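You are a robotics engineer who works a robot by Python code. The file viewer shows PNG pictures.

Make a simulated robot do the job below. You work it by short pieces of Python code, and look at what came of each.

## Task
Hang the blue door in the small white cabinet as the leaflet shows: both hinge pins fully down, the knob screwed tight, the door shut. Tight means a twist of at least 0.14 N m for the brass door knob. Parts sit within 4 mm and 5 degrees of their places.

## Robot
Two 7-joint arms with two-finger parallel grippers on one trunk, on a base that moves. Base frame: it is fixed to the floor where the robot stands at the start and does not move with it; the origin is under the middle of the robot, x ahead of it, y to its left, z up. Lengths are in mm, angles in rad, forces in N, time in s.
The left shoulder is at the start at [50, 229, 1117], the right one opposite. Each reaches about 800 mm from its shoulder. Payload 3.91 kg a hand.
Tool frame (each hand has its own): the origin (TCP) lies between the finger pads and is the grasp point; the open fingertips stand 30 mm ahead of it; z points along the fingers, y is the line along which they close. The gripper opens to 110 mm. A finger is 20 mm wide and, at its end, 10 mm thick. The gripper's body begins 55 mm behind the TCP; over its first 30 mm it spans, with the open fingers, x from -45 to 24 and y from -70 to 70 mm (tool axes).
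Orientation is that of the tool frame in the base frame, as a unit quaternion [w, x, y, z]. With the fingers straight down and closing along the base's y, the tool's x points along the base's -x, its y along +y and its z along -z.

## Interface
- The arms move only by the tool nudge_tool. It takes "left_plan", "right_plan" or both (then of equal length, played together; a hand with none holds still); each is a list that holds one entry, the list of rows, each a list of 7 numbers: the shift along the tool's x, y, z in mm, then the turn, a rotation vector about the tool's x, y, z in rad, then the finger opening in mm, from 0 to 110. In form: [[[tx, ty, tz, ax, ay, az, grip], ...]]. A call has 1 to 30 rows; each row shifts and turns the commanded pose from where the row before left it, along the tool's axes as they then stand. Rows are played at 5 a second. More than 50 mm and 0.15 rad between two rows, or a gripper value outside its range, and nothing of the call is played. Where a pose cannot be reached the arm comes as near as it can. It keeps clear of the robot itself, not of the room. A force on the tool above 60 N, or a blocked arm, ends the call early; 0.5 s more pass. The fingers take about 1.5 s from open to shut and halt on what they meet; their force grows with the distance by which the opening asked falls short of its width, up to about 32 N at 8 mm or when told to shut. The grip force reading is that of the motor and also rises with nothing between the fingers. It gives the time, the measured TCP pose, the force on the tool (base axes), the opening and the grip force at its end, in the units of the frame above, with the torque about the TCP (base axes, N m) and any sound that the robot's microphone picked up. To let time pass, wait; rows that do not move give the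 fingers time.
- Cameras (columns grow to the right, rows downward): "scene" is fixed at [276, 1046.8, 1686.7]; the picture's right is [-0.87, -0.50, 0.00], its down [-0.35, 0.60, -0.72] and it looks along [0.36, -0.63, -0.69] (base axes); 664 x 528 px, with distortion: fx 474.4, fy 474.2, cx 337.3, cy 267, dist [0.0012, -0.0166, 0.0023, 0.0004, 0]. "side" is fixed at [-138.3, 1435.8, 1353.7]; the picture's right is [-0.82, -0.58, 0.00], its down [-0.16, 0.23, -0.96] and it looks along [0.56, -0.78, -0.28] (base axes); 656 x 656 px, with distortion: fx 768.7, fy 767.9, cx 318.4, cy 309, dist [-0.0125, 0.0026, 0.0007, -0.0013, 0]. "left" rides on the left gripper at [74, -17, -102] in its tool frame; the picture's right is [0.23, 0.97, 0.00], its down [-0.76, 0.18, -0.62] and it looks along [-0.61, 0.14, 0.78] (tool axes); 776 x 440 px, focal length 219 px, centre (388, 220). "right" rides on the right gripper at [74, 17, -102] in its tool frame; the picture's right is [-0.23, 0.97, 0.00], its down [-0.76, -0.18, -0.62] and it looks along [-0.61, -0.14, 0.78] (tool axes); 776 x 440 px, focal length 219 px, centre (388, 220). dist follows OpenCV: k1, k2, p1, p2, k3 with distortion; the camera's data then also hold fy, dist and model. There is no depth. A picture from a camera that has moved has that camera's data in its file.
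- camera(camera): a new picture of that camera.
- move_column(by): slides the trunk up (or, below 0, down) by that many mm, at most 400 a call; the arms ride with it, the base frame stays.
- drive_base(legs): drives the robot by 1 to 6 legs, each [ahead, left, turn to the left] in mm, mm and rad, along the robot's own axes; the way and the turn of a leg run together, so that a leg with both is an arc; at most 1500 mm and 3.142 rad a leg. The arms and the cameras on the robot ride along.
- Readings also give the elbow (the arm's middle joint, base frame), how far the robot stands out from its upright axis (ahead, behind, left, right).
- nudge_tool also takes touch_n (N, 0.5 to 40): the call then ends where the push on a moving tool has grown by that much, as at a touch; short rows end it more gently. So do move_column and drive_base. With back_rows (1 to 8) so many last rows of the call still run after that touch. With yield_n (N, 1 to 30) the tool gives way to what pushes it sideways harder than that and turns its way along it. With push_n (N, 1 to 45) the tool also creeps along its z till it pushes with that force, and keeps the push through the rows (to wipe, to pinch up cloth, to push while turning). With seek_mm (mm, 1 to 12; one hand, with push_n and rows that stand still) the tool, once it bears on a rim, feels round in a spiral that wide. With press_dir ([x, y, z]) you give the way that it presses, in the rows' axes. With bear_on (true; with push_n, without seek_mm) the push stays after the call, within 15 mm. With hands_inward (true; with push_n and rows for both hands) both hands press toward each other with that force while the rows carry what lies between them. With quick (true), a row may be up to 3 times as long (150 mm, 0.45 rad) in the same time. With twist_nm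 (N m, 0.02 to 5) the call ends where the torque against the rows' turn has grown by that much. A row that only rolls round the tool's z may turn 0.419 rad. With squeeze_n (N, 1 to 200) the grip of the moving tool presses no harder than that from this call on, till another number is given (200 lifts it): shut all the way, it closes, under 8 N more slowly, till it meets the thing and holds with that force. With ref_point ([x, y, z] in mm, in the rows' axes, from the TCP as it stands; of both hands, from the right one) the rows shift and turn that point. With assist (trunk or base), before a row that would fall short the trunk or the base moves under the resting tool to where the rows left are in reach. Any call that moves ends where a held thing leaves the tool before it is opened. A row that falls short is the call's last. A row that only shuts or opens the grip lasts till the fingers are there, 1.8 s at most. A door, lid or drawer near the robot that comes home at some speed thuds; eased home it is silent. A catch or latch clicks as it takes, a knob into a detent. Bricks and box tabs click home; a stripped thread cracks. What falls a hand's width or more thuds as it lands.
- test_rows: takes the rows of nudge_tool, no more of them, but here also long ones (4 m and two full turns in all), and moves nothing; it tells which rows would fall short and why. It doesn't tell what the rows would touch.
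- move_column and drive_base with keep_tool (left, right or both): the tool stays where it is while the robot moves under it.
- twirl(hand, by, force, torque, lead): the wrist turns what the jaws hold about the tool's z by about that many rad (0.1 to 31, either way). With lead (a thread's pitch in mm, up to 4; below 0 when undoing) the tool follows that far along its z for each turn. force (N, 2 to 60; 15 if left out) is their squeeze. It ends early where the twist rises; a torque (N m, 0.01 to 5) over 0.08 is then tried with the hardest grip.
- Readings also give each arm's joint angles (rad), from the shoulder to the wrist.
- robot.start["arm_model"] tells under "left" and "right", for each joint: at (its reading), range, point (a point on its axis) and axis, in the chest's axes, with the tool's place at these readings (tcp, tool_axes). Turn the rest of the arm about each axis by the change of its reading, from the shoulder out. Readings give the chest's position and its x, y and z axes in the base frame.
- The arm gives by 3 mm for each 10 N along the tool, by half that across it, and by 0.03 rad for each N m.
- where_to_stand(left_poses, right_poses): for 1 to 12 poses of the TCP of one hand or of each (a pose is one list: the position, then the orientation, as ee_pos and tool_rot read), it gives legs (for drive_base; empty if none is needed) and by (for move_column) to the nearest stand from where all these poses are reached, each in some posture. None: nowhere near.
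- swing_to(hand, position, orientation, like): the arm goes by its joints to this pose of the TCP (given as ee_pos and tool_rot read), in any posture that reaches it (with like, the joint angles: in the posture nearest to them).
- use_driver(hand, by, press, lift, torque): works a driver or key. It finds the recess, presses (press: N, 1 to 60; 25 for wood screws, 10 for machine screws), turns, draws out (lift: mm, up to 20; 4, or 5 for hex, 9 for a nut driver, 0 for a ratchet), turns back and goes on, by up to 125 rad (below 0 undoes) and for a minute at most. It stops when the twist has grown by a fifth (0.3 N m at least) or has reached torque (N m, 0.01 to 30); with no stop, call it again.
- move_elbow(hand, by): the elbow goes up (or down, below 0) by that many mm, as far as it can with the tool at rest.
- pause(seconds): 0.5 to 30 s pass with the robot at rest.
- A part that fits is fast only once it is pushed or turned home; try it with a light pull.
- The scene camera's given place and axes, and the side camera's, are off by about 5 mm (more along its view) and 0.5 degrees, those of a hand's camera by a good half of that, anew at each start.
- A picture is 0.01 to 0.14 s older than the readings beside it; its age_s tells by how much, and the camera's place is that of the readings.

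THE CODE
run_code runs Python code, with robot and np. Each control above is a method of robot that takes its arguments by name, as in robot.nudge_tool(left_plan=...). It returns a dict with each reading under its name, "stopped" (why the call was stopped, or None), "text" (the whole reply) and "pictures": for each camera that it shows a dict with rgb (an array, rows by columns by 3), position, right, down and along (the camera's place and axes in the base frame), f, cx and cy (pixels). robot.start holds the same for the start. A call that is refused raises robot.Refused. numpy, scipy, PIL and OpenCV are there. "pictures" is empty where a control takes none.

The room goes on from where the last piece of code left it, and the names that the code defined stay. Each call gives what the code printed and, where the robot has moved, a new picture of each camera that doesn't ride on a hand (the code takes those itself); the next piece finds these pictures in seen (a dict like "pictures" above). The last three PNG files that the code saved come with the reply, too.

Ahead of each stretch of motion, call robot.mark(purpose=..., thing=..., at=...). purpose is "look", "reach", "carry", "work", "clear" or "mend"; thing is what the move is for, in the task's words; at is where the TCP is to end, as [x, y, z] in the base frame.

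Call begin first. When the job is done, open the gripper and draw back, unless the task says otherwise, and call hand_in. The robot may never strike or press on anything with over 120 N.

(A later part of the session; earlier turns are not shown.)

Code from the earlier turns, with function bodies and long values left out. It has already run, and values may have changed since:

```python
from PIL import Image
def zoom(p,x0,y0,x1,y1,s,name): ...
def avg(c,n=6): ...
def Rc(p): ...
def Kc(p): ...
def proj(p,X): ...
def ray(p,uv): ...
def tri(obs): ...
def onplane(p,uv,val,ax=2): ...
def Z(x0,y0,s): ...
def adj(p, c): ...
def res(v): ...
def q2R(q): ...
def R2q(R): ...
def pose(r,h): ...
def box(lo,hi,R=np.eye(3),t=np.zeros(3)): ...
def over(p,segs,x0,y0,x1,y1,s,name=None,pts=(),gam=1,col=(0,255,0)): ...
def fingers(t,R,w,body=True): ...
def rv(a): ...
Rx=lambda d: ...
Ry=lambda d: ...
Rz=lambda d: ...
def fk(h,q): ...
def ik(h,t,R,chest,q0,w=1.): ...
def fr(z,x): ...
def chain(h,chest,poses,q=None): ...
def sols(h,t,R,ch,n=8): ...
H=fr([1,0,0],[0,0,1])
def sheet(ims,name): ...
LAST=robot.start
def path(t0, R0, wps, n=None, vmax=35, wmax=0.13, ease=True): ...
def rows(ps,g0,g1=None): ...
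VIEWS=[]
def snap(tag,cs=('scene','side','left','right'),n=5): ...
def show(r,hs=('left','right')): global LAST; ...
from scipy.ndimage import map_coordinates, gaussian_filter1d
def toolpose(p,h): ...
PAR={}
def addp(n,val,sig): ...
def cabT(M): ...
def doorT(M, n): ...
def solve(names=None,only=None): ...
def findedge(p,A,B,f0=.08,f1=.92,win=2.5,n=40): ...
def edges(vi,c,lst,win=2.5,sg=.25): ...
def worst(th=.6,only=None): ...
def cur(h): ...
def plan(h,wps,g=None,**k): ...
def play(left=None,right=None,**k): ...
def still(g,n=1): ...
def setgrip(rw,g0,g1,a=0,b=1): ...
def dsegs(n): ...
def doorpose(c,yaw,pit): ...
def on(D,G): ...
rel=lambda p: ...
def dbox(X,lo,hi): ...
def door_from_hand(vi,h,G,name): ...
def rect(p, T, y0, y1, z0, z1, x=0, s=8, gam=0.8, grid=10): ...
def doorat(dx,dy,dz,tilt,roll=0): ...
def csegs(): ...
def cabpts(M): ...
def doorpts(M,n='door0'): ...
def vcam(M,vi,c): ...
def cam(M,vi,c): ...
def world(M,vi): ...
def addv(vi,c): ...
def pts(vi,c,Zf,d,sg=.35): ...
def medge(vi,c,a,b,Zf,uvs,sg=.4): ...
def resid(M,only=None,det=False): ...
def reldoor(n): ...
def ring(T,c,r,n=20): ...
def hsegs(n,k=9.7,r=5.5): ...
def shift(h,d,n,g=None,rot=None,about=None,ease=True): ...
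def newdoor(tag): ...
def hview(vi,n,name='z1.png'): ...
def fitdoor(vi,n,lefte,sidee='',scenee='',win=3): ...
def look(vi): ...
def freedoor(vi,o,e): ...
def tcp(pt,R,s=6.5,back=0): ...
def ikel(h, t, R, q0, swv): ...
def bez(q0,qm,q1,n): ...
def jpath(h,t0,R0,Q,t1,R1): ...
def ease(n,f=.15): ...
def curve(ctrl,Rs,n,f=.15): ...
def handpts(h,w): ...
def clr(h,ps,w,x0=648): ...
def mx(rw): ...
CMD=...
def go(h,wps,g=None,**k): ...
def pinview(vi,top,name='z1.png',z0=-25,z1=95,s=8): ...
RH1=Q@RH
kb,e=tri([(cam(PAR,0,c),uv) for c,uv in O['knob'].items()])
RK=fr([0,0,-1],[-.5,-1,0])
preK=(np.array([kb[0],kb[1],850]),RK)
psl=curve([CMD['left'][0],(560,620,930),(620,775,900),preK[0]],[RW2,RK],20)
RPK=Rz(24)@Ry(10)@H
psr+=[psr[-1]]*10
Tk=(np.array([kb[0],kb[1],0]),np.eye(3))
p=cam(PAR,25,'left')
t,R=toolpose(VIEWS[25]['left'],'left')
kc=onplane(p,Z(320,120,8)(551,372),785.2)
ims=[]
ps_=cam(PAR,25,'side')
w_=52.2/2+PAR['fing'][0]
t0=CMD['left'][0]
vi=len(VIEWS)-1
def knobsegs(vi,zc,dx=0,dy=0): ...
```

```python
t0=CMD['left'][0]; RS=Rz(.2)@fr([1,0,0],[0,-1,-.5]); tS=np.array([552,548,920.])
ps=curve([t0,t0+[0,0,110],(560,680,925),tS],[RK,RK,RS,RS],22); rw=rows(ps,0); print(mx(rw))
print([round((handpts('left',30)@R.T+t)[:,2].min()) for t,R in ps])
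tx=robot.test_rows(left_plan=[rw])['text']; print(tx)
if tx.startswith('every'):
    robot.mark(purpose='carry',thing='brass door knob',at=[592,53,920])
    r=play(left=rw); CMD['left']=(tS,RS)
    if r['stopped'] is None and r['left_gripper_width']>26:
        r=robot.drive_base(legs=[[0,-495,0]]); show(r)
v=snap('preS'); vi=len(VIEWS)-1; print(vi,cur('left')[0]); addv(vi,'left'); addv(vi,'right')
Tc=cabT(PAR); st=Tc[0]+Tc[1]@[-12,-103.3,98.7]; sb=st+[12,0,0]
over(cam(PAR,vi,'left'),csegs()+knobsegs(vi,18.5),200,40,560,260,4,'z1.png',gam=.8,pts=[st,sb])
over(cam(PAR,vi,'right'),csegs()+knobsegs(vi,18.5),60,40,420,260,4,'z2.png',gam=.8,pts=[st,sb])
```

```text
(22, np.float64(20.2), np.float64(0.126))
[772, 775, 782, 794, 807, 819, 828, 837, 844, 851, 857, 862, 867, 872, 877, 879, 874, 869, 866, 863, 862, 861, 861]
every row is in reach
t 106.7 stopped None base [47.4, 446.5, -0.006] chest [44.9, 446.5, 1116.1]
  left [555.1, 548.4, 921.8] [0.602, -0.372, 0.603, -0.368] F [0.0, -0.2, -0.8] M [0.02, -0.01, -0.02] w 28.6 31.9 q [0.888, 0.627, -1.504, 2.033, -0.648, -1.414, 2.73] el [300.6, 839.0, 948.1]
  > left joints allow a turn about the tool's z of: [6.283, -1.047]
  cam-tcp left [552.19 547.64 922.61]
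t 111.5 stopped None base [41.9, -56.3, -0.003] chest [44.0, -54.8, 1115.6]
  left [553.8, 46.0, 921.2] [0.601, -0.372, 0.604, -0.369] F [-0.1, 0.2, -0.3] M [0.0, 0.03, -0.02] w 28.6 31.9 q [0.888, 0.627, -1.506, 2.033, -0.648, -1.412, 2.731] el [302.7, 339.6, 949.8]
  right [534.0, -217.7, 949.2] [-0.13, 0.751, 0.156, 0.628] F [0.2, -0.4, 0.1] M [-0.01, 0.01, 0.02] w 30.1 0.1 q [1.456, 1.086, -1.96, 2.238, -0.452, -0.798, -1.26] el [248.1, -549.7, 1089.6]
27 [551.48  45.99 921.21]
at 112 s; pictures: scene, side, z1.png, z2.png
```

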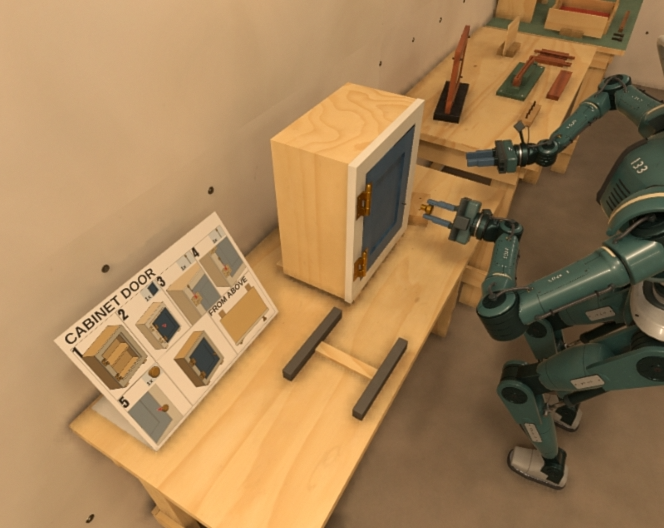

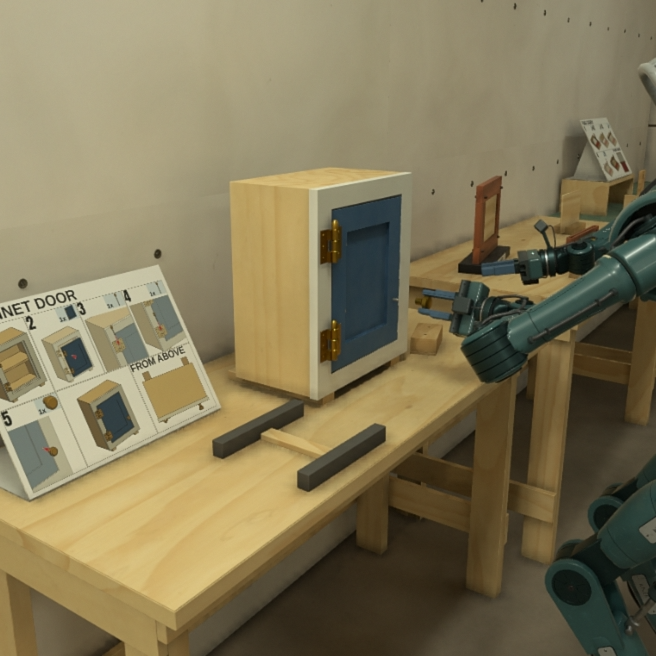

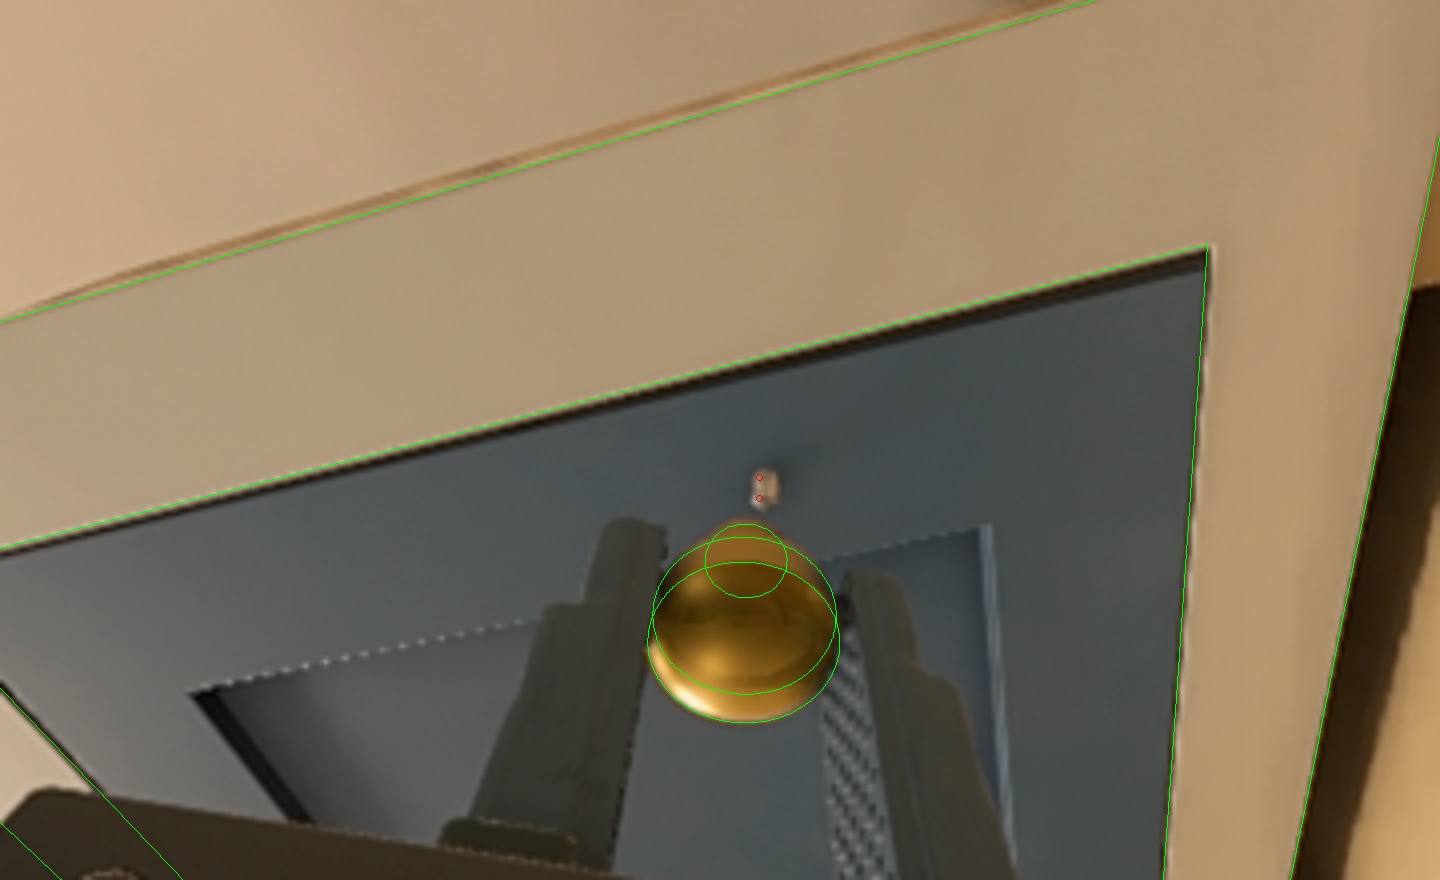

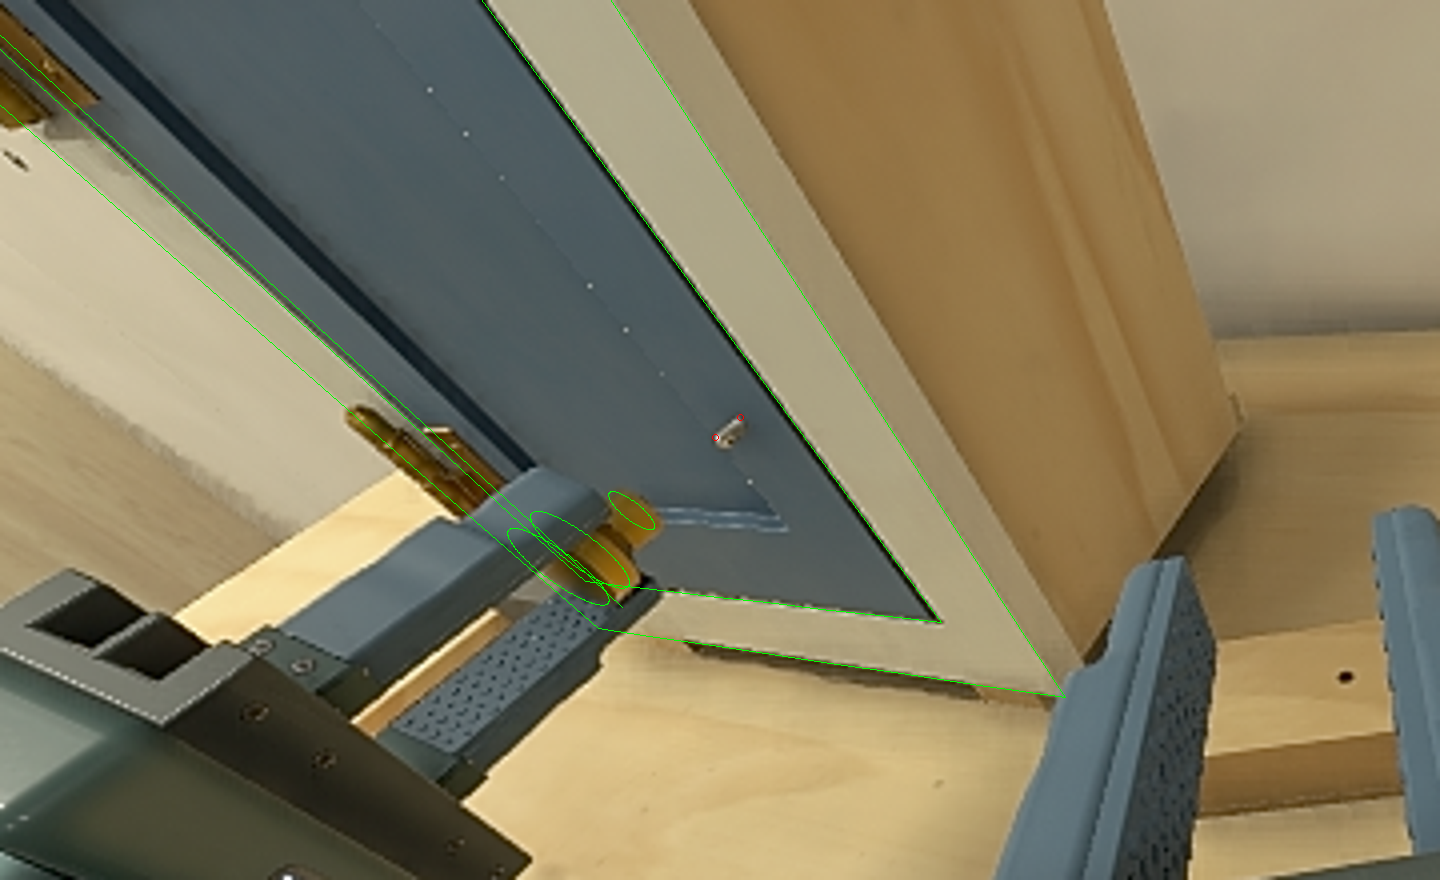

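```python
edges(27,'left','oBR oTR .02 .6,oBR oBL .02 .8,cBR cBL .25 .7,oTL oTR .1 .6',win=1.8,sg=.4)
edges(27,'right','oBR oTR .02 .6,oBR oBL .02 .7,cBR cBL .25 .7,cBR cTR .1 .6',win=1.8,sg=.4)
addp('P_stud',st+[6,0,0],5)
pts(27,'left',Z(200,40,4),{'stud':(765,489)},.4); pts(27,'right',Z(60,40,4),{'stud':(730,432)},.4)
solve(['v27left','v27right','P_stud'],only=[27]); worst(.5,[27])
t,R=toolpose(vcam(PAR,27,'left'),'left'); print(t,R[:,2])
ims=[]
for c,s_ in(('right',10),('side',14),('scene',14)):
    p=cam(PAR,27,c); u,v_=proj(p,t+55*R[:,2])[0]; hw=int(480/s_); hh=int(260/s_)
    ims.append(over(p,knobsegs(27,19.5),int(u)-hw//1,int(v_)-hh,int(u)+hw,int(v_)+hh,s_,gam=.7,pts=[PAR['P_stud']+[k,0,0] for k in(-6,6)]))
o=Image.new('RGB',(960,sum(i.height for i in ims))); y=0
for i in ims: o.paste(i,(0,y)); y+=i.height
o.save('z1.png')
```

```text
no edge 27 left ['oTL', 'oTR', '.1', '.6']
v27left [-0.75 -0.31 -0.56 -0.    0.02  0.01] +- [0.72 0.66 0.87 0.14 0.12 0.12]
v27right [ 0.   -0.06 -0.46 -0.02 -0.03 -0.05] +- [0.83 0.9  1.18 0.11 0.12 0.13]
P_stud [641.15  52.43 919.15] +- [0.87 0.64 0.57]
rms 0.4051417235754033
(27, 'left', 'oBR', 'oBL') [-0.12 -0.62]
[551.23  45.26 921.75] [ 1.   -0.   -0.01]
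at 112 s; pictures: z1.png
```

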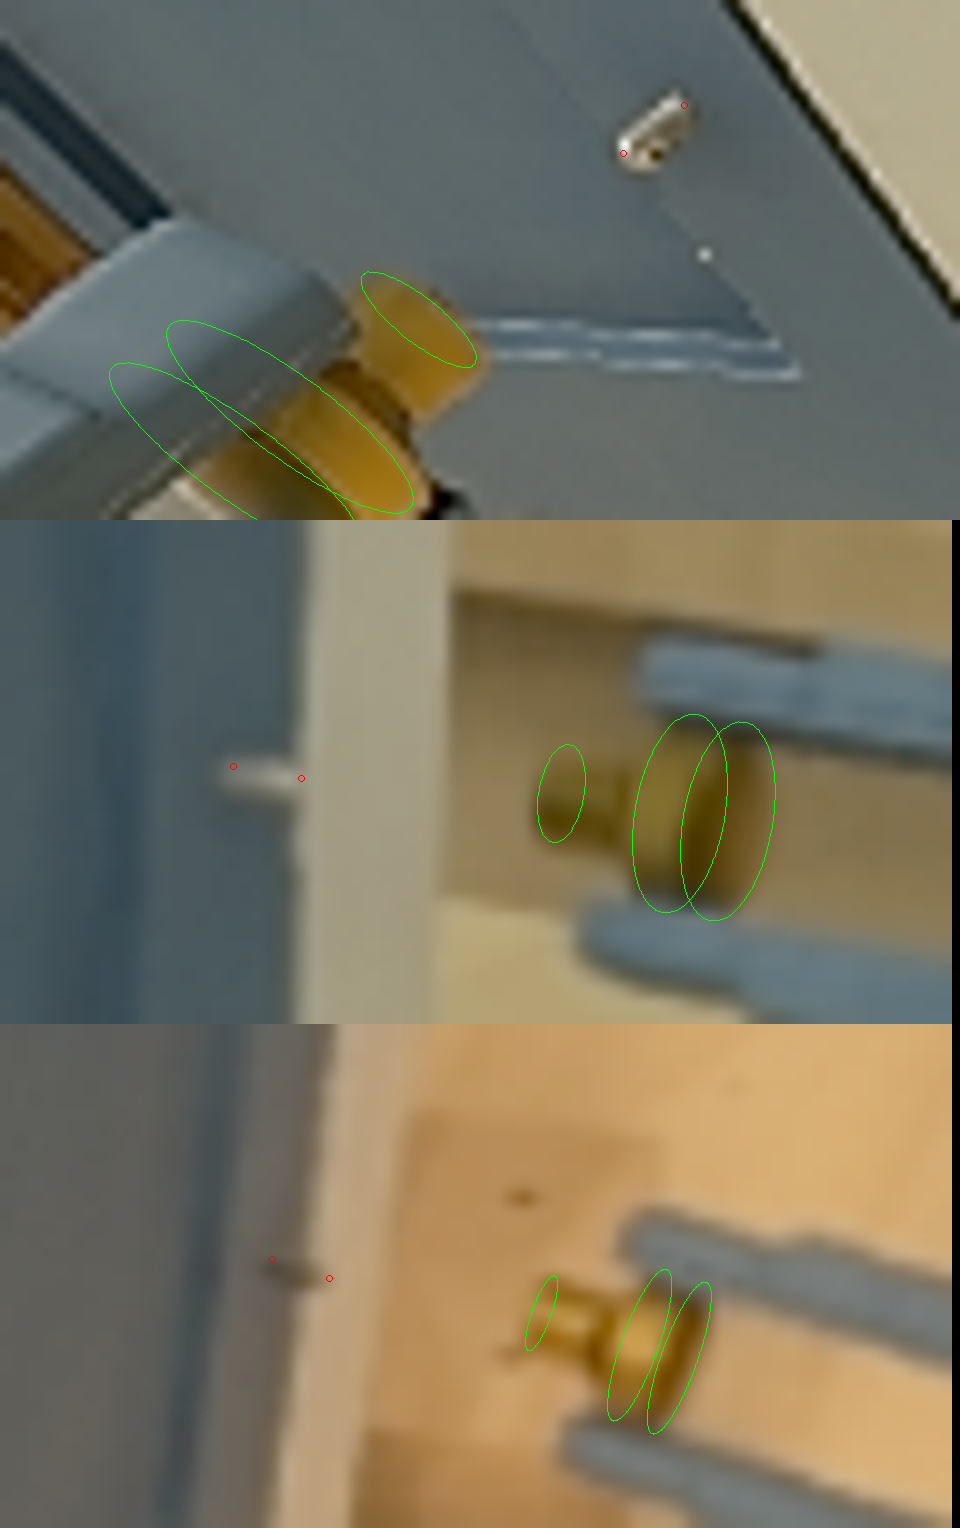

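```python
zt=(R[:,2]+pose(LAST,'left')[1][:,2])/2; print(np.degrees(zt[1:]))
Q=rv(np.cross(zt,RS[:,2])*.8); ke=t+44*R[:,2]
CMD['left']=(t,R); t2=ke+Q@(t-ke)+[36,7.3,-1.9]; RS2=Q@R
r=play(left=go('left',[(t2,RS2)],n=6)+still(0,3))
v=snap('atS'); vi=len(VIEWS)-1; print(vi); addv(vi,'left'); addv(vi,'right'); PAR[f'v{vi}right']=PAR['v27right'].copy()
def studview(vi,name='z1.png'):
    S=PAR['P_stud']-[6,0,0]; ims=[]
    pr=dict(cam(PAR,27,'right')); pr['rgb']=VIEWS[vi]['right']['rgb']
    for p in(pr,cam(PAR,vi,'side'),cam(PAR,vi,'scene'),cam(PAR,vi,'left')):
        d=S-p['position']; d[0]=0; d/=np.linalg.norm(d); y=np.array([-1.,0,0]); z=np.cross(d,y)
        if z[2]<0: z=-z
        print('up is',z); ims.append(rect(p,(S,np.stack([d,y,z],1)),-18,45,-20,20,0,11,.7,5))
    o=Image.new('RGB',(2*ims[0].width,2*ims[0].height))
    for i,m in enumerate(ims): o.paste(m,((i%2)*m.width,(i//2)*m.height))
    o.save(name)
studview(vi)
```

```text
[-0.03 -0.33]
t 113.4 stopped None base [41.9, -56.2, -0.003] chest [44.0, -54.3, 1115.3]
  left [589.8, 54.8, 918.6] [0.6, -0.371, 0.604, -0.371] F [0.5, 0.1, -1.0] M [0.0, 0.02, 0.01] w 28.6 32.2 q [0.871, 0.618, -1.417, 1.925, -0.63, -1.285, 2.73] el [301.4, 336.6, 946.8]
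  > left joints allow a turn about the tool's z of: [6.283, -1.222]
  cam-tcp left [588.61  54.53 919.43]
28
up is [0.   0.34 0.94]
up is [-0.   -0.3   0.95]
up is [-0.   -0.61  0.79]
up is [ 0.   -0.26  0.97]
at 113 s; pictures: scene, side, z1.png
```

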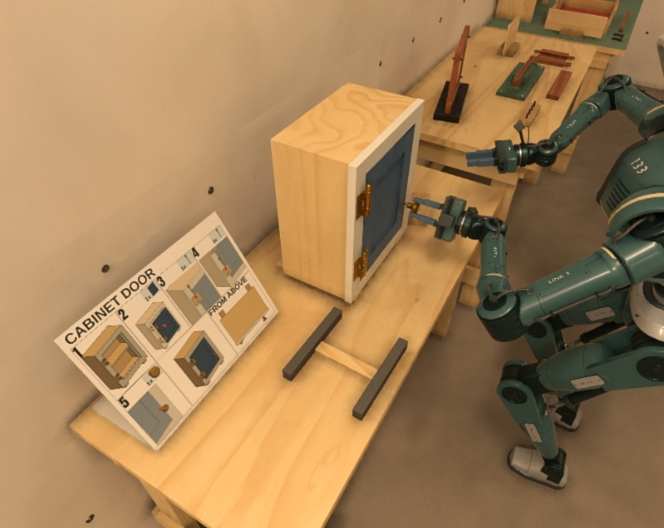

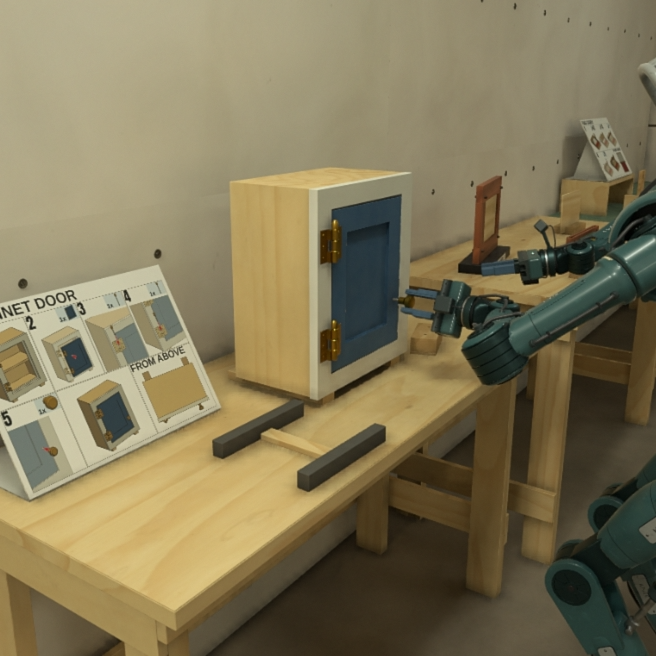

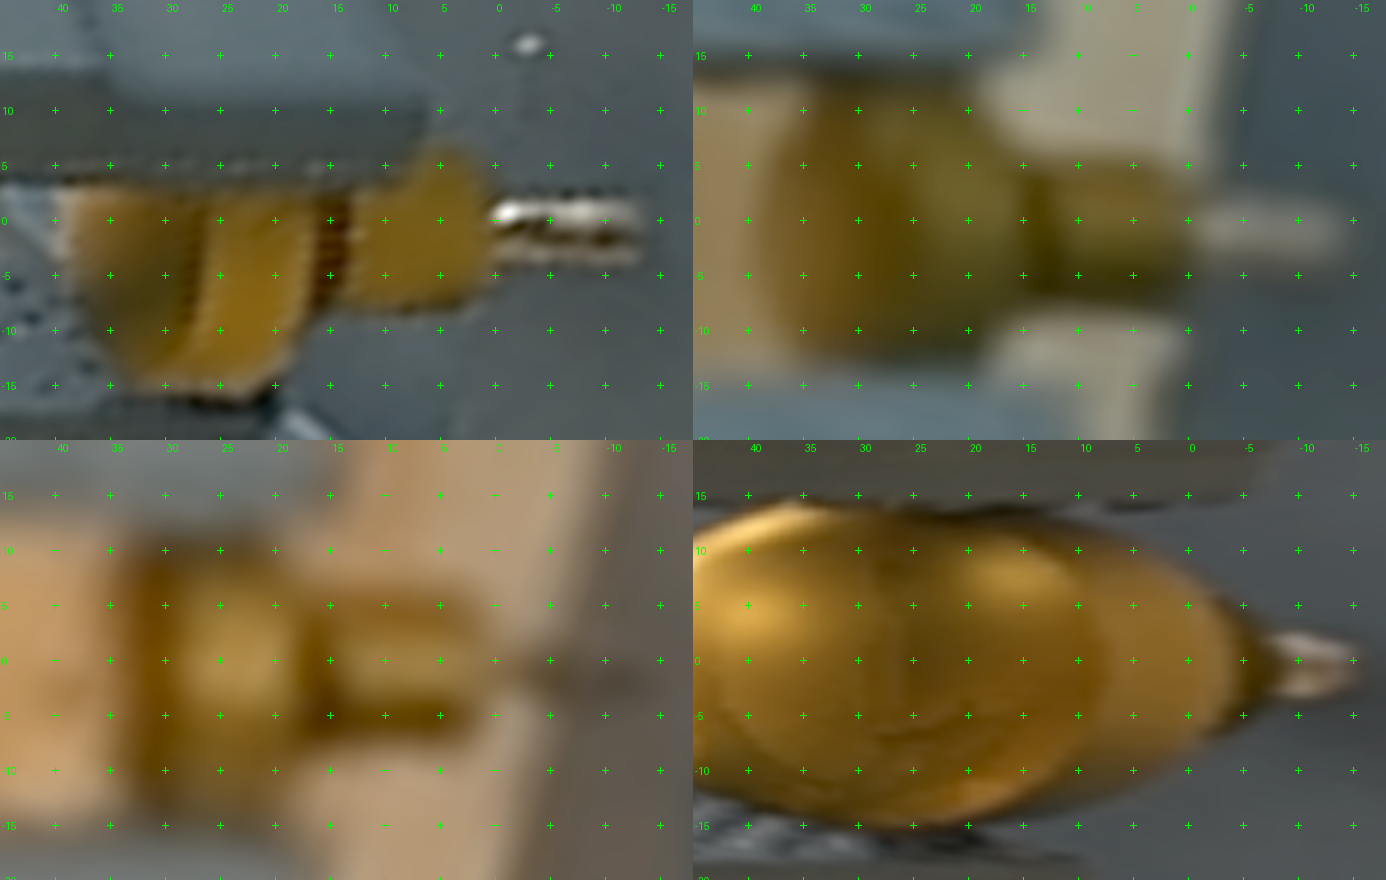

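```python
t1=CMD['left'][0]+[1.5,-1.4,.1]
r=play(left=go('left',[(t1,RS2)],n=1,ease=False)+go('left',[(t1+7*RS2[:,2],RS2)],n=8,ease=False)+still(0,3),touch_n=5)
v=snap('onS'); vi=len(VIEWS)-1; print(vi); addv(vi,'left')
studview(vi)
```

```text
t 115.3 stopped stopped in row 7 (left hand): the force on the tool changed by as much as was asked; the commanded pose now lies on the row's line, as far along as the tool got base [42.0, -56.2, -0.003] chest [44.0, -54.3, 1115.3]
  left [594.2, 53.2, 918.8] [0.6, -0.371, 0.604, -0.371] F [0.5, 0.5, 0.0] M [0.01, -0.01, 0.04] w 28.6 31.9 q [0.874, 0.606, -1.412, 1.906, -0.627, -1.276, 2.728] el [300.7, 334.1, 946.5]
  > left joints allow a turn about the tool's z of: [6.283, -1.222]
  > stopped in row 7 (left hand): the force on the tool changed by as much as was asked; the commanded pose now lies on the row's line, as far along as the tool got
  cam-tcp left [592.39  52.27 918.69]
29
up is [0.   0.34 0.94]
up is [-0.   -0.3   0.95]
up is [-0.   -0.61  0.79]
up is [ 0.   -0.26  0.97]
at 115 s; pictures: scene, side, z1.png
```

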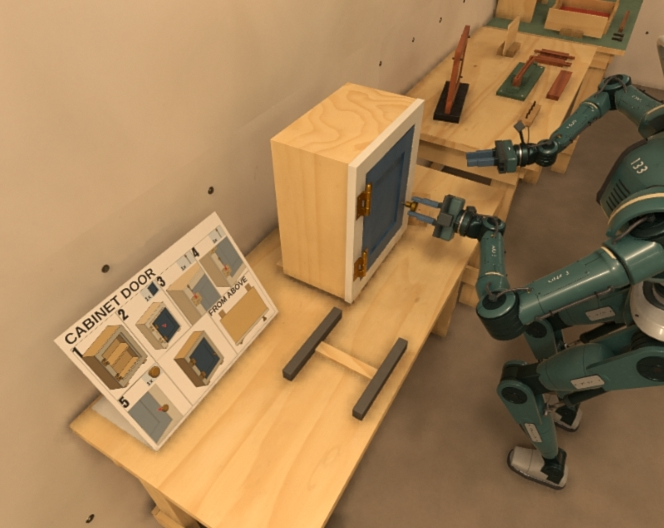

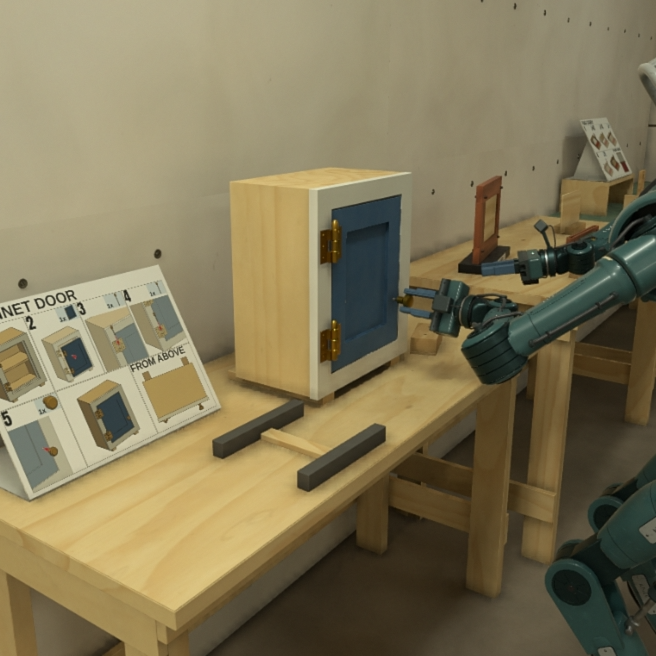

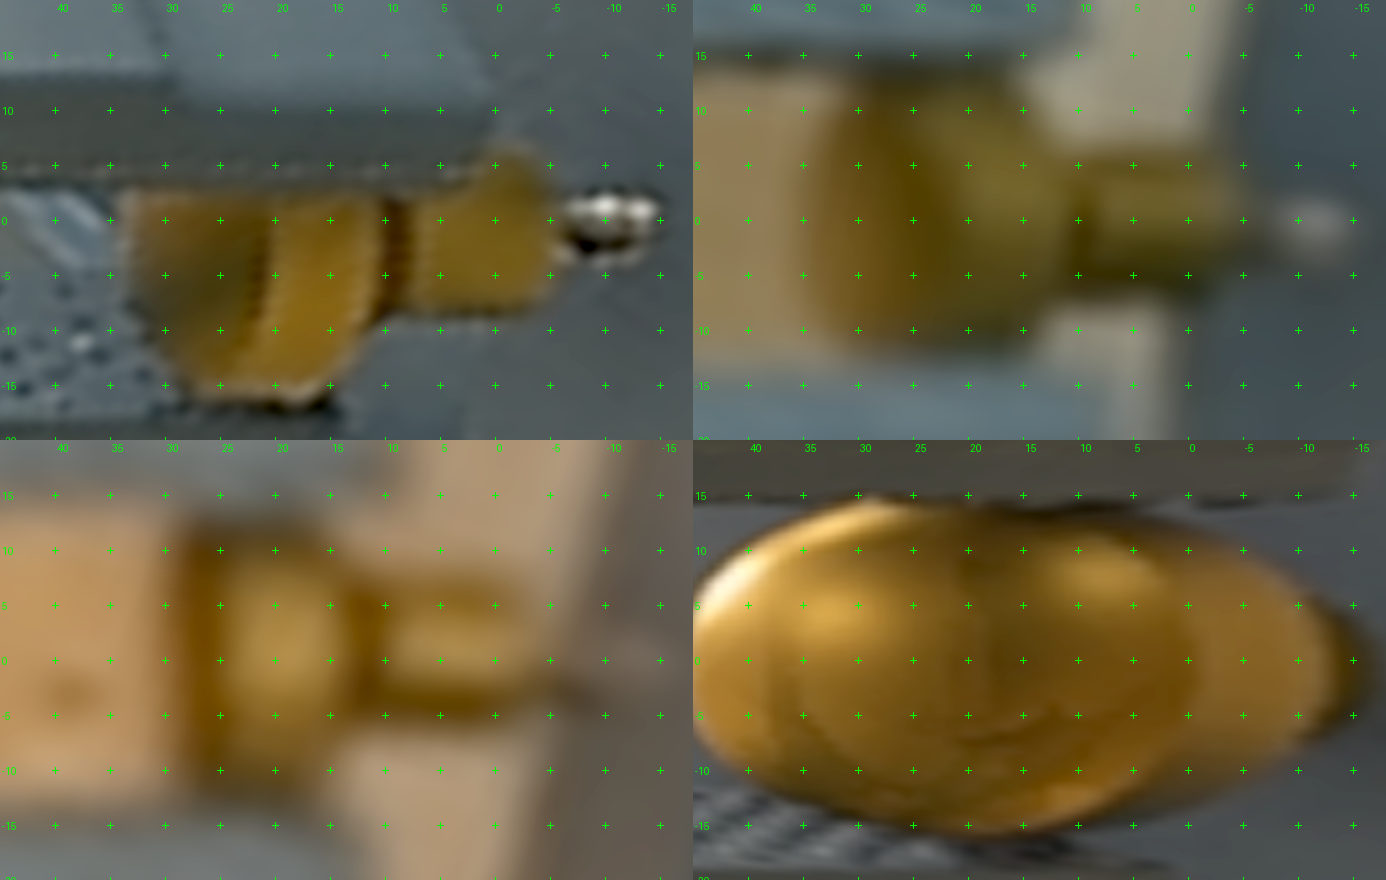

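```python
rw=still(0,3)+[[0,0,0,0,0,a,0] for a in [.15,.3]+[.4]*11+[.3,.15]]+still(0,3)
print(robot.test_rows(left_plan=[rw])['text'])
robot.mark(purpose='work',thing='brass door knob (screw it on)',at=[605,52,919])
r=play(left=rw,push_n=5,twist_nm=.18)
v=snap('turn1'); vi=len(VIEWS)-1; print(vi); addv(vi,'left')
studview(vi)
```

```text
every row is in reach
t 120.0 stopped None base [41.9, -56.2, -0.003] chest [41.6, -53.8, 1115.9]
  left [603.6, 53.4, 918.5] [-0.36, 0.611, -0.357, 0.609] F [-4.5, 0.8, -3.3] M [-0.04, -0.08, 0.26] w 28.6 31.4 q [1.792, 0.192, -2.569, 1.871, -0.028, -1.587, -1.663] el [400.0, 221.9, 1164.5]
  > left joints allow a turn about the tool's z of: [1.222, -6.283]
  cam-tcp left [601.5   53.78 918.91]
30
up is [0.   0.34 0.94]
up is [-0.   -0.3   0.95]
up is [-0.   -0.61  0.79]
up is [0.   0.66 0.76]
at 120 s; pictures: scene, side, z1.png
```

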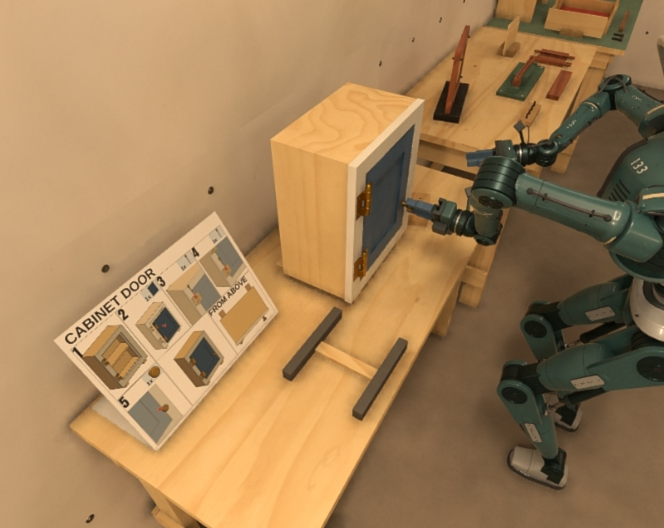

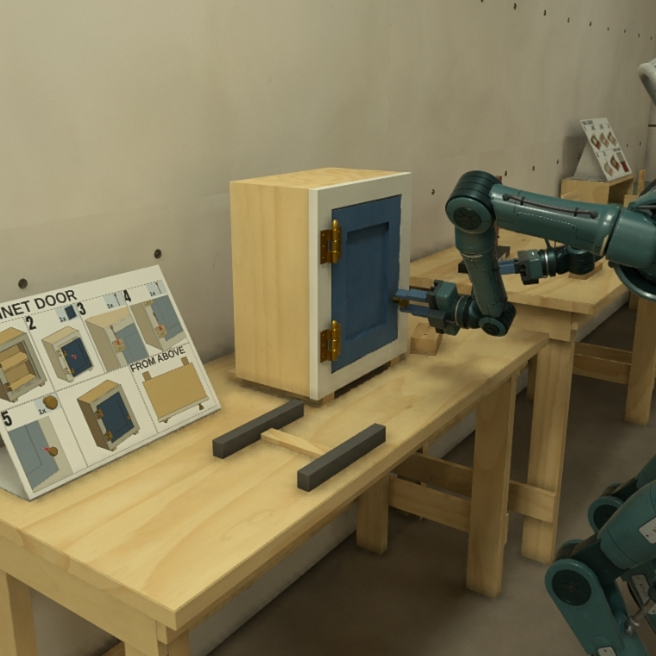

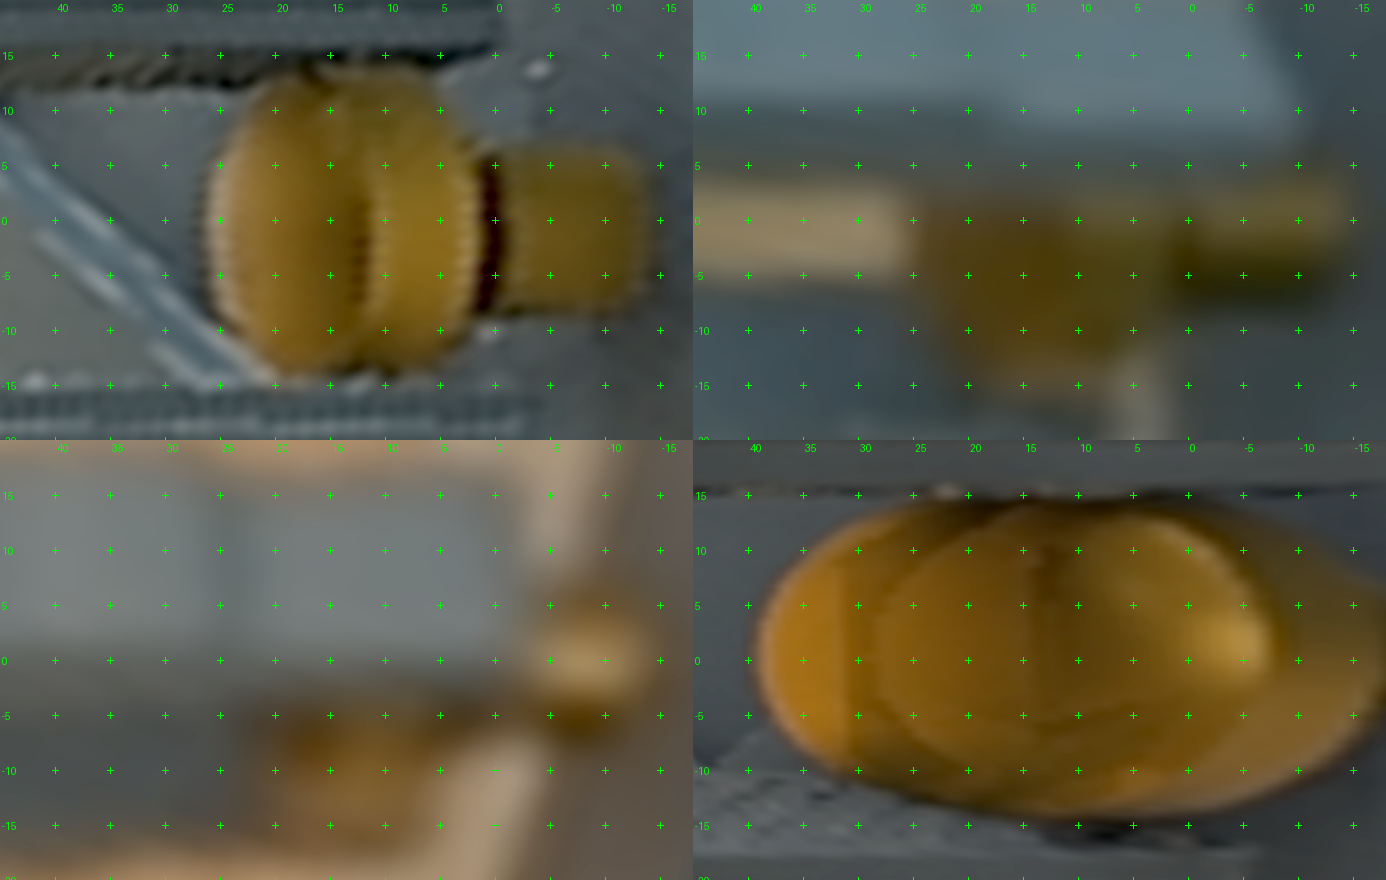

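```python
sheet([over(cam(PAR,k,'side'),csegs(),310,185,420,385,4.5,gam=.7) for k in(28,29,30)],'z1.png')
ims=[]
for k in(28,29,30):
    pr=dict(cam(PAR,27,'right')); pr['rgb']=VIEWS[k]['right']['rgb']; ims.append(over(pr,csegs(),205,110,330,220,4,gam=.7))
sheet(ims,'z2.png')
```

```text
at 120 s; pictures: z1.png, z2.png
```

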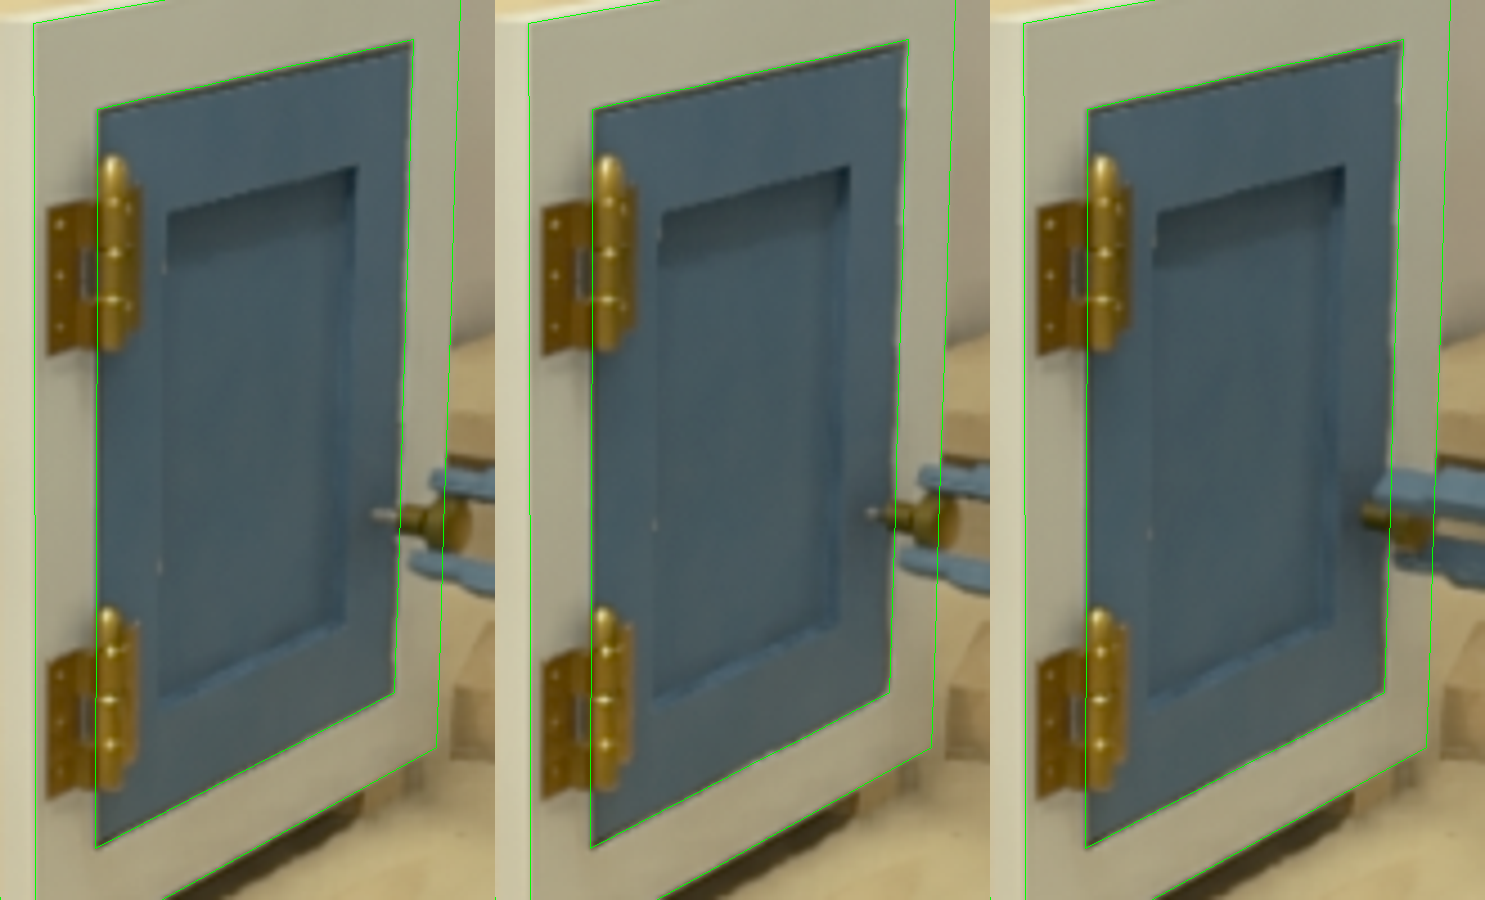

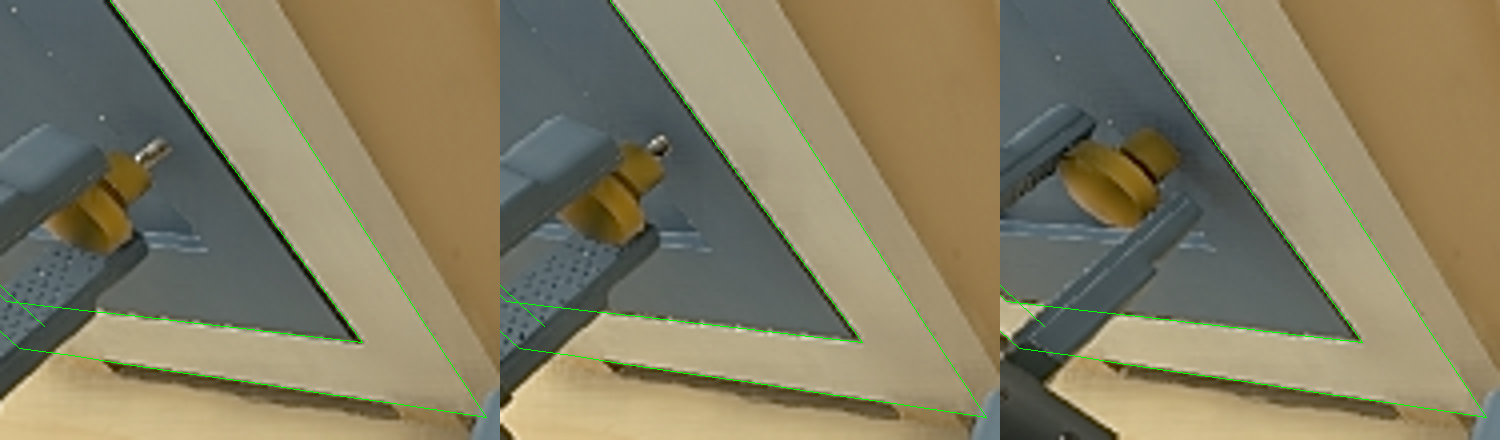

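```python
r=robot.twirl(hand='left',by=12.5,force=20,torque=.22,lead=1.0); show(r,['left']); print(cur('left')[0])
v=snap('twirl1'); vi=len(VIEWS)-1; print(vi); addv(vi,'left')
studview(vi)
```

```text
t 149.0 stopped None base [41.9, -56.2, -0.003] chest [42.6, -53.8, 1115.8]
  left [602.2, 54.3, 917.3] [-0.341, 0.622, -0.339, 0.618] F [0.1, -0.2, 0.0] M [0.01, 0.0, 0.0] w 44.9 0.1 q [1.007, 0.606, -1.562, 1.873, -0.576, -1.321, -2.416] el [320.4, 335.0, 971.4]
  > fingers rolled: 12.497
  > strokes: 5
[600.39  53.16 917.83]
31
up is [0.   0.34 0.94]
up is [-0.   -0.3   0.95]
up is [-0.   -0.61  0.79]
up is [0.   0.69 0.72]
at 149 s; pictures: scene, side, z1.png
```

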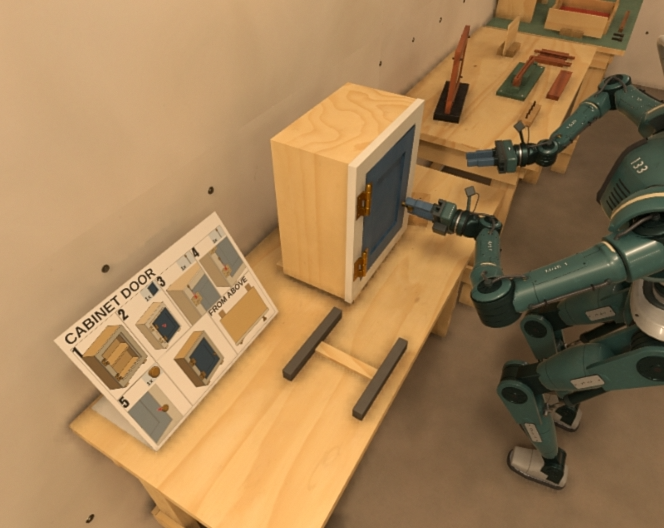

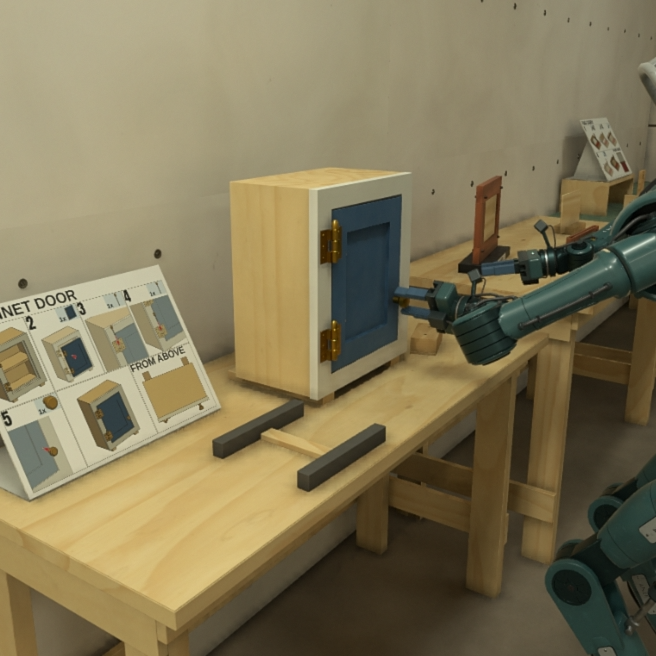

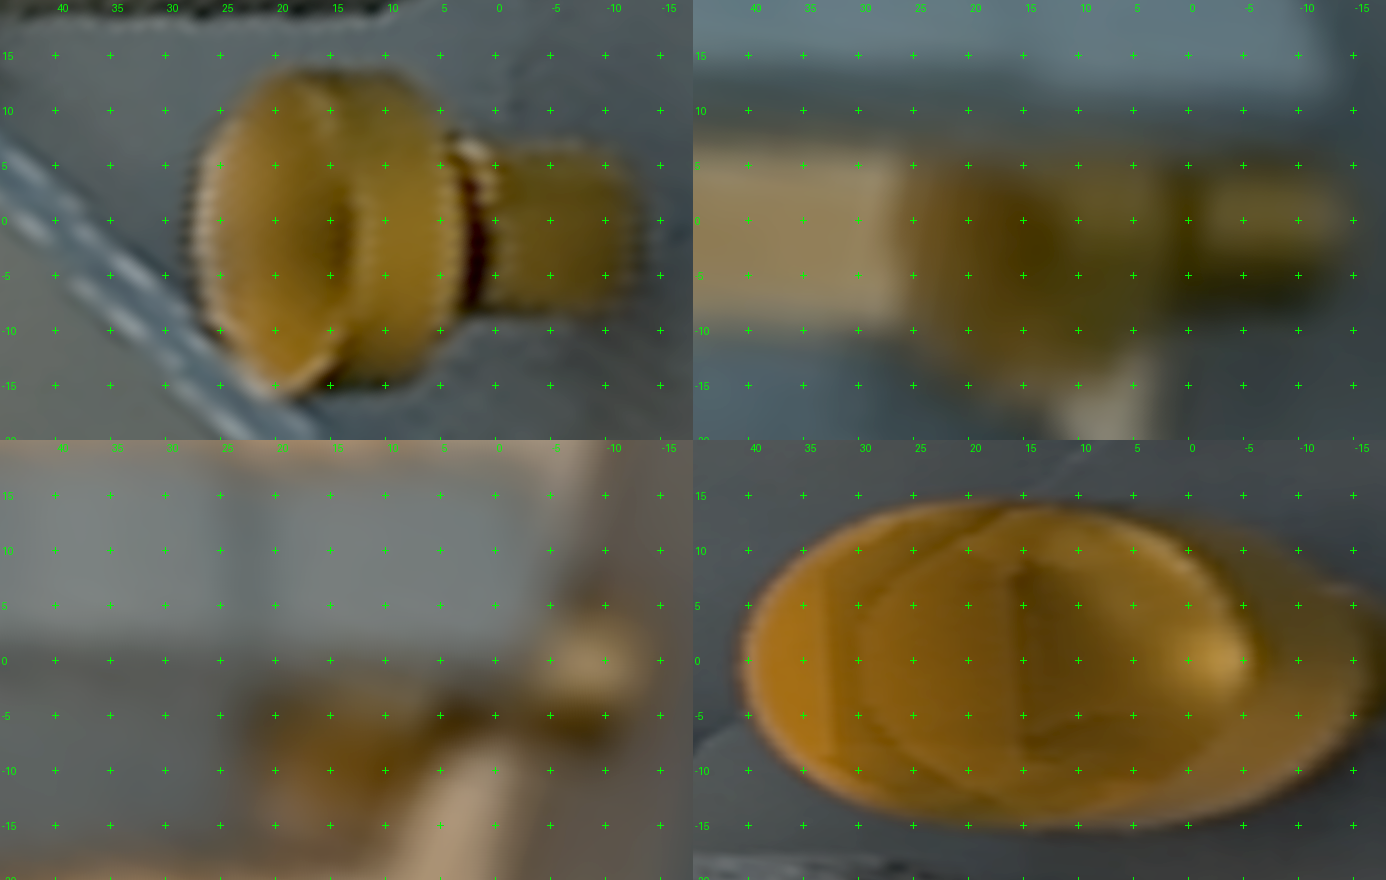

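```python
def rcam(k): pr=dict(cam(PAR,27,'right')); pr['rgb']=VIEWS[k]['right']['rgb']; return pr
def doorx(k):
    # door face x at the knob side, from its free edge and the panel's lower edge in the right picture
    p=rcam(k); t,R=cabT(PAR); out=[]
    for A,B,xs in [((0,-126.7,170),(0,-126.7,230),np.arange(-12,8,.25))]:
        prof=[]
        for x in xs:
            uv=proj(p,np.linspace(np.array(A)+[x,0,0],np.array(B)+[x,0,0],60)@R.T+t)
            prof.append(map_coordinates(p['rgb'][...,2].astype(float),[uv[:,1],uv[:,0]],order=1).mean())
        prof=np.array(prof); g=np.gradient(prof); out.append((xs[np.argmin(g)],xs[np.argmax(g)]))
    return out
for k in(27,28,29,30,31): print(k,doorx(k))
sheet([over(rcam(k),[],205,110,330,220,6,gam=.7) for k in(30,31)],'z2.png')
sheet([over(VIEWS[k]['left'],[],300,110,480,260,4,gam=.7) for k in(30,31)],'z1.png')
```

```text
27 [(np.float64(-0.25), np.float64(2.0))]
28 [(np.float64(0.25), np.float64(2.25))]
29 [(np.float64(0.75), np.float64(2.5))]
30 [(np.float64(1.0), np.float64(2.75))]
31 [(np.float64(-1.25), np.float64(2.0))]
at 149 s; pictures: z2.png, z1.png
```

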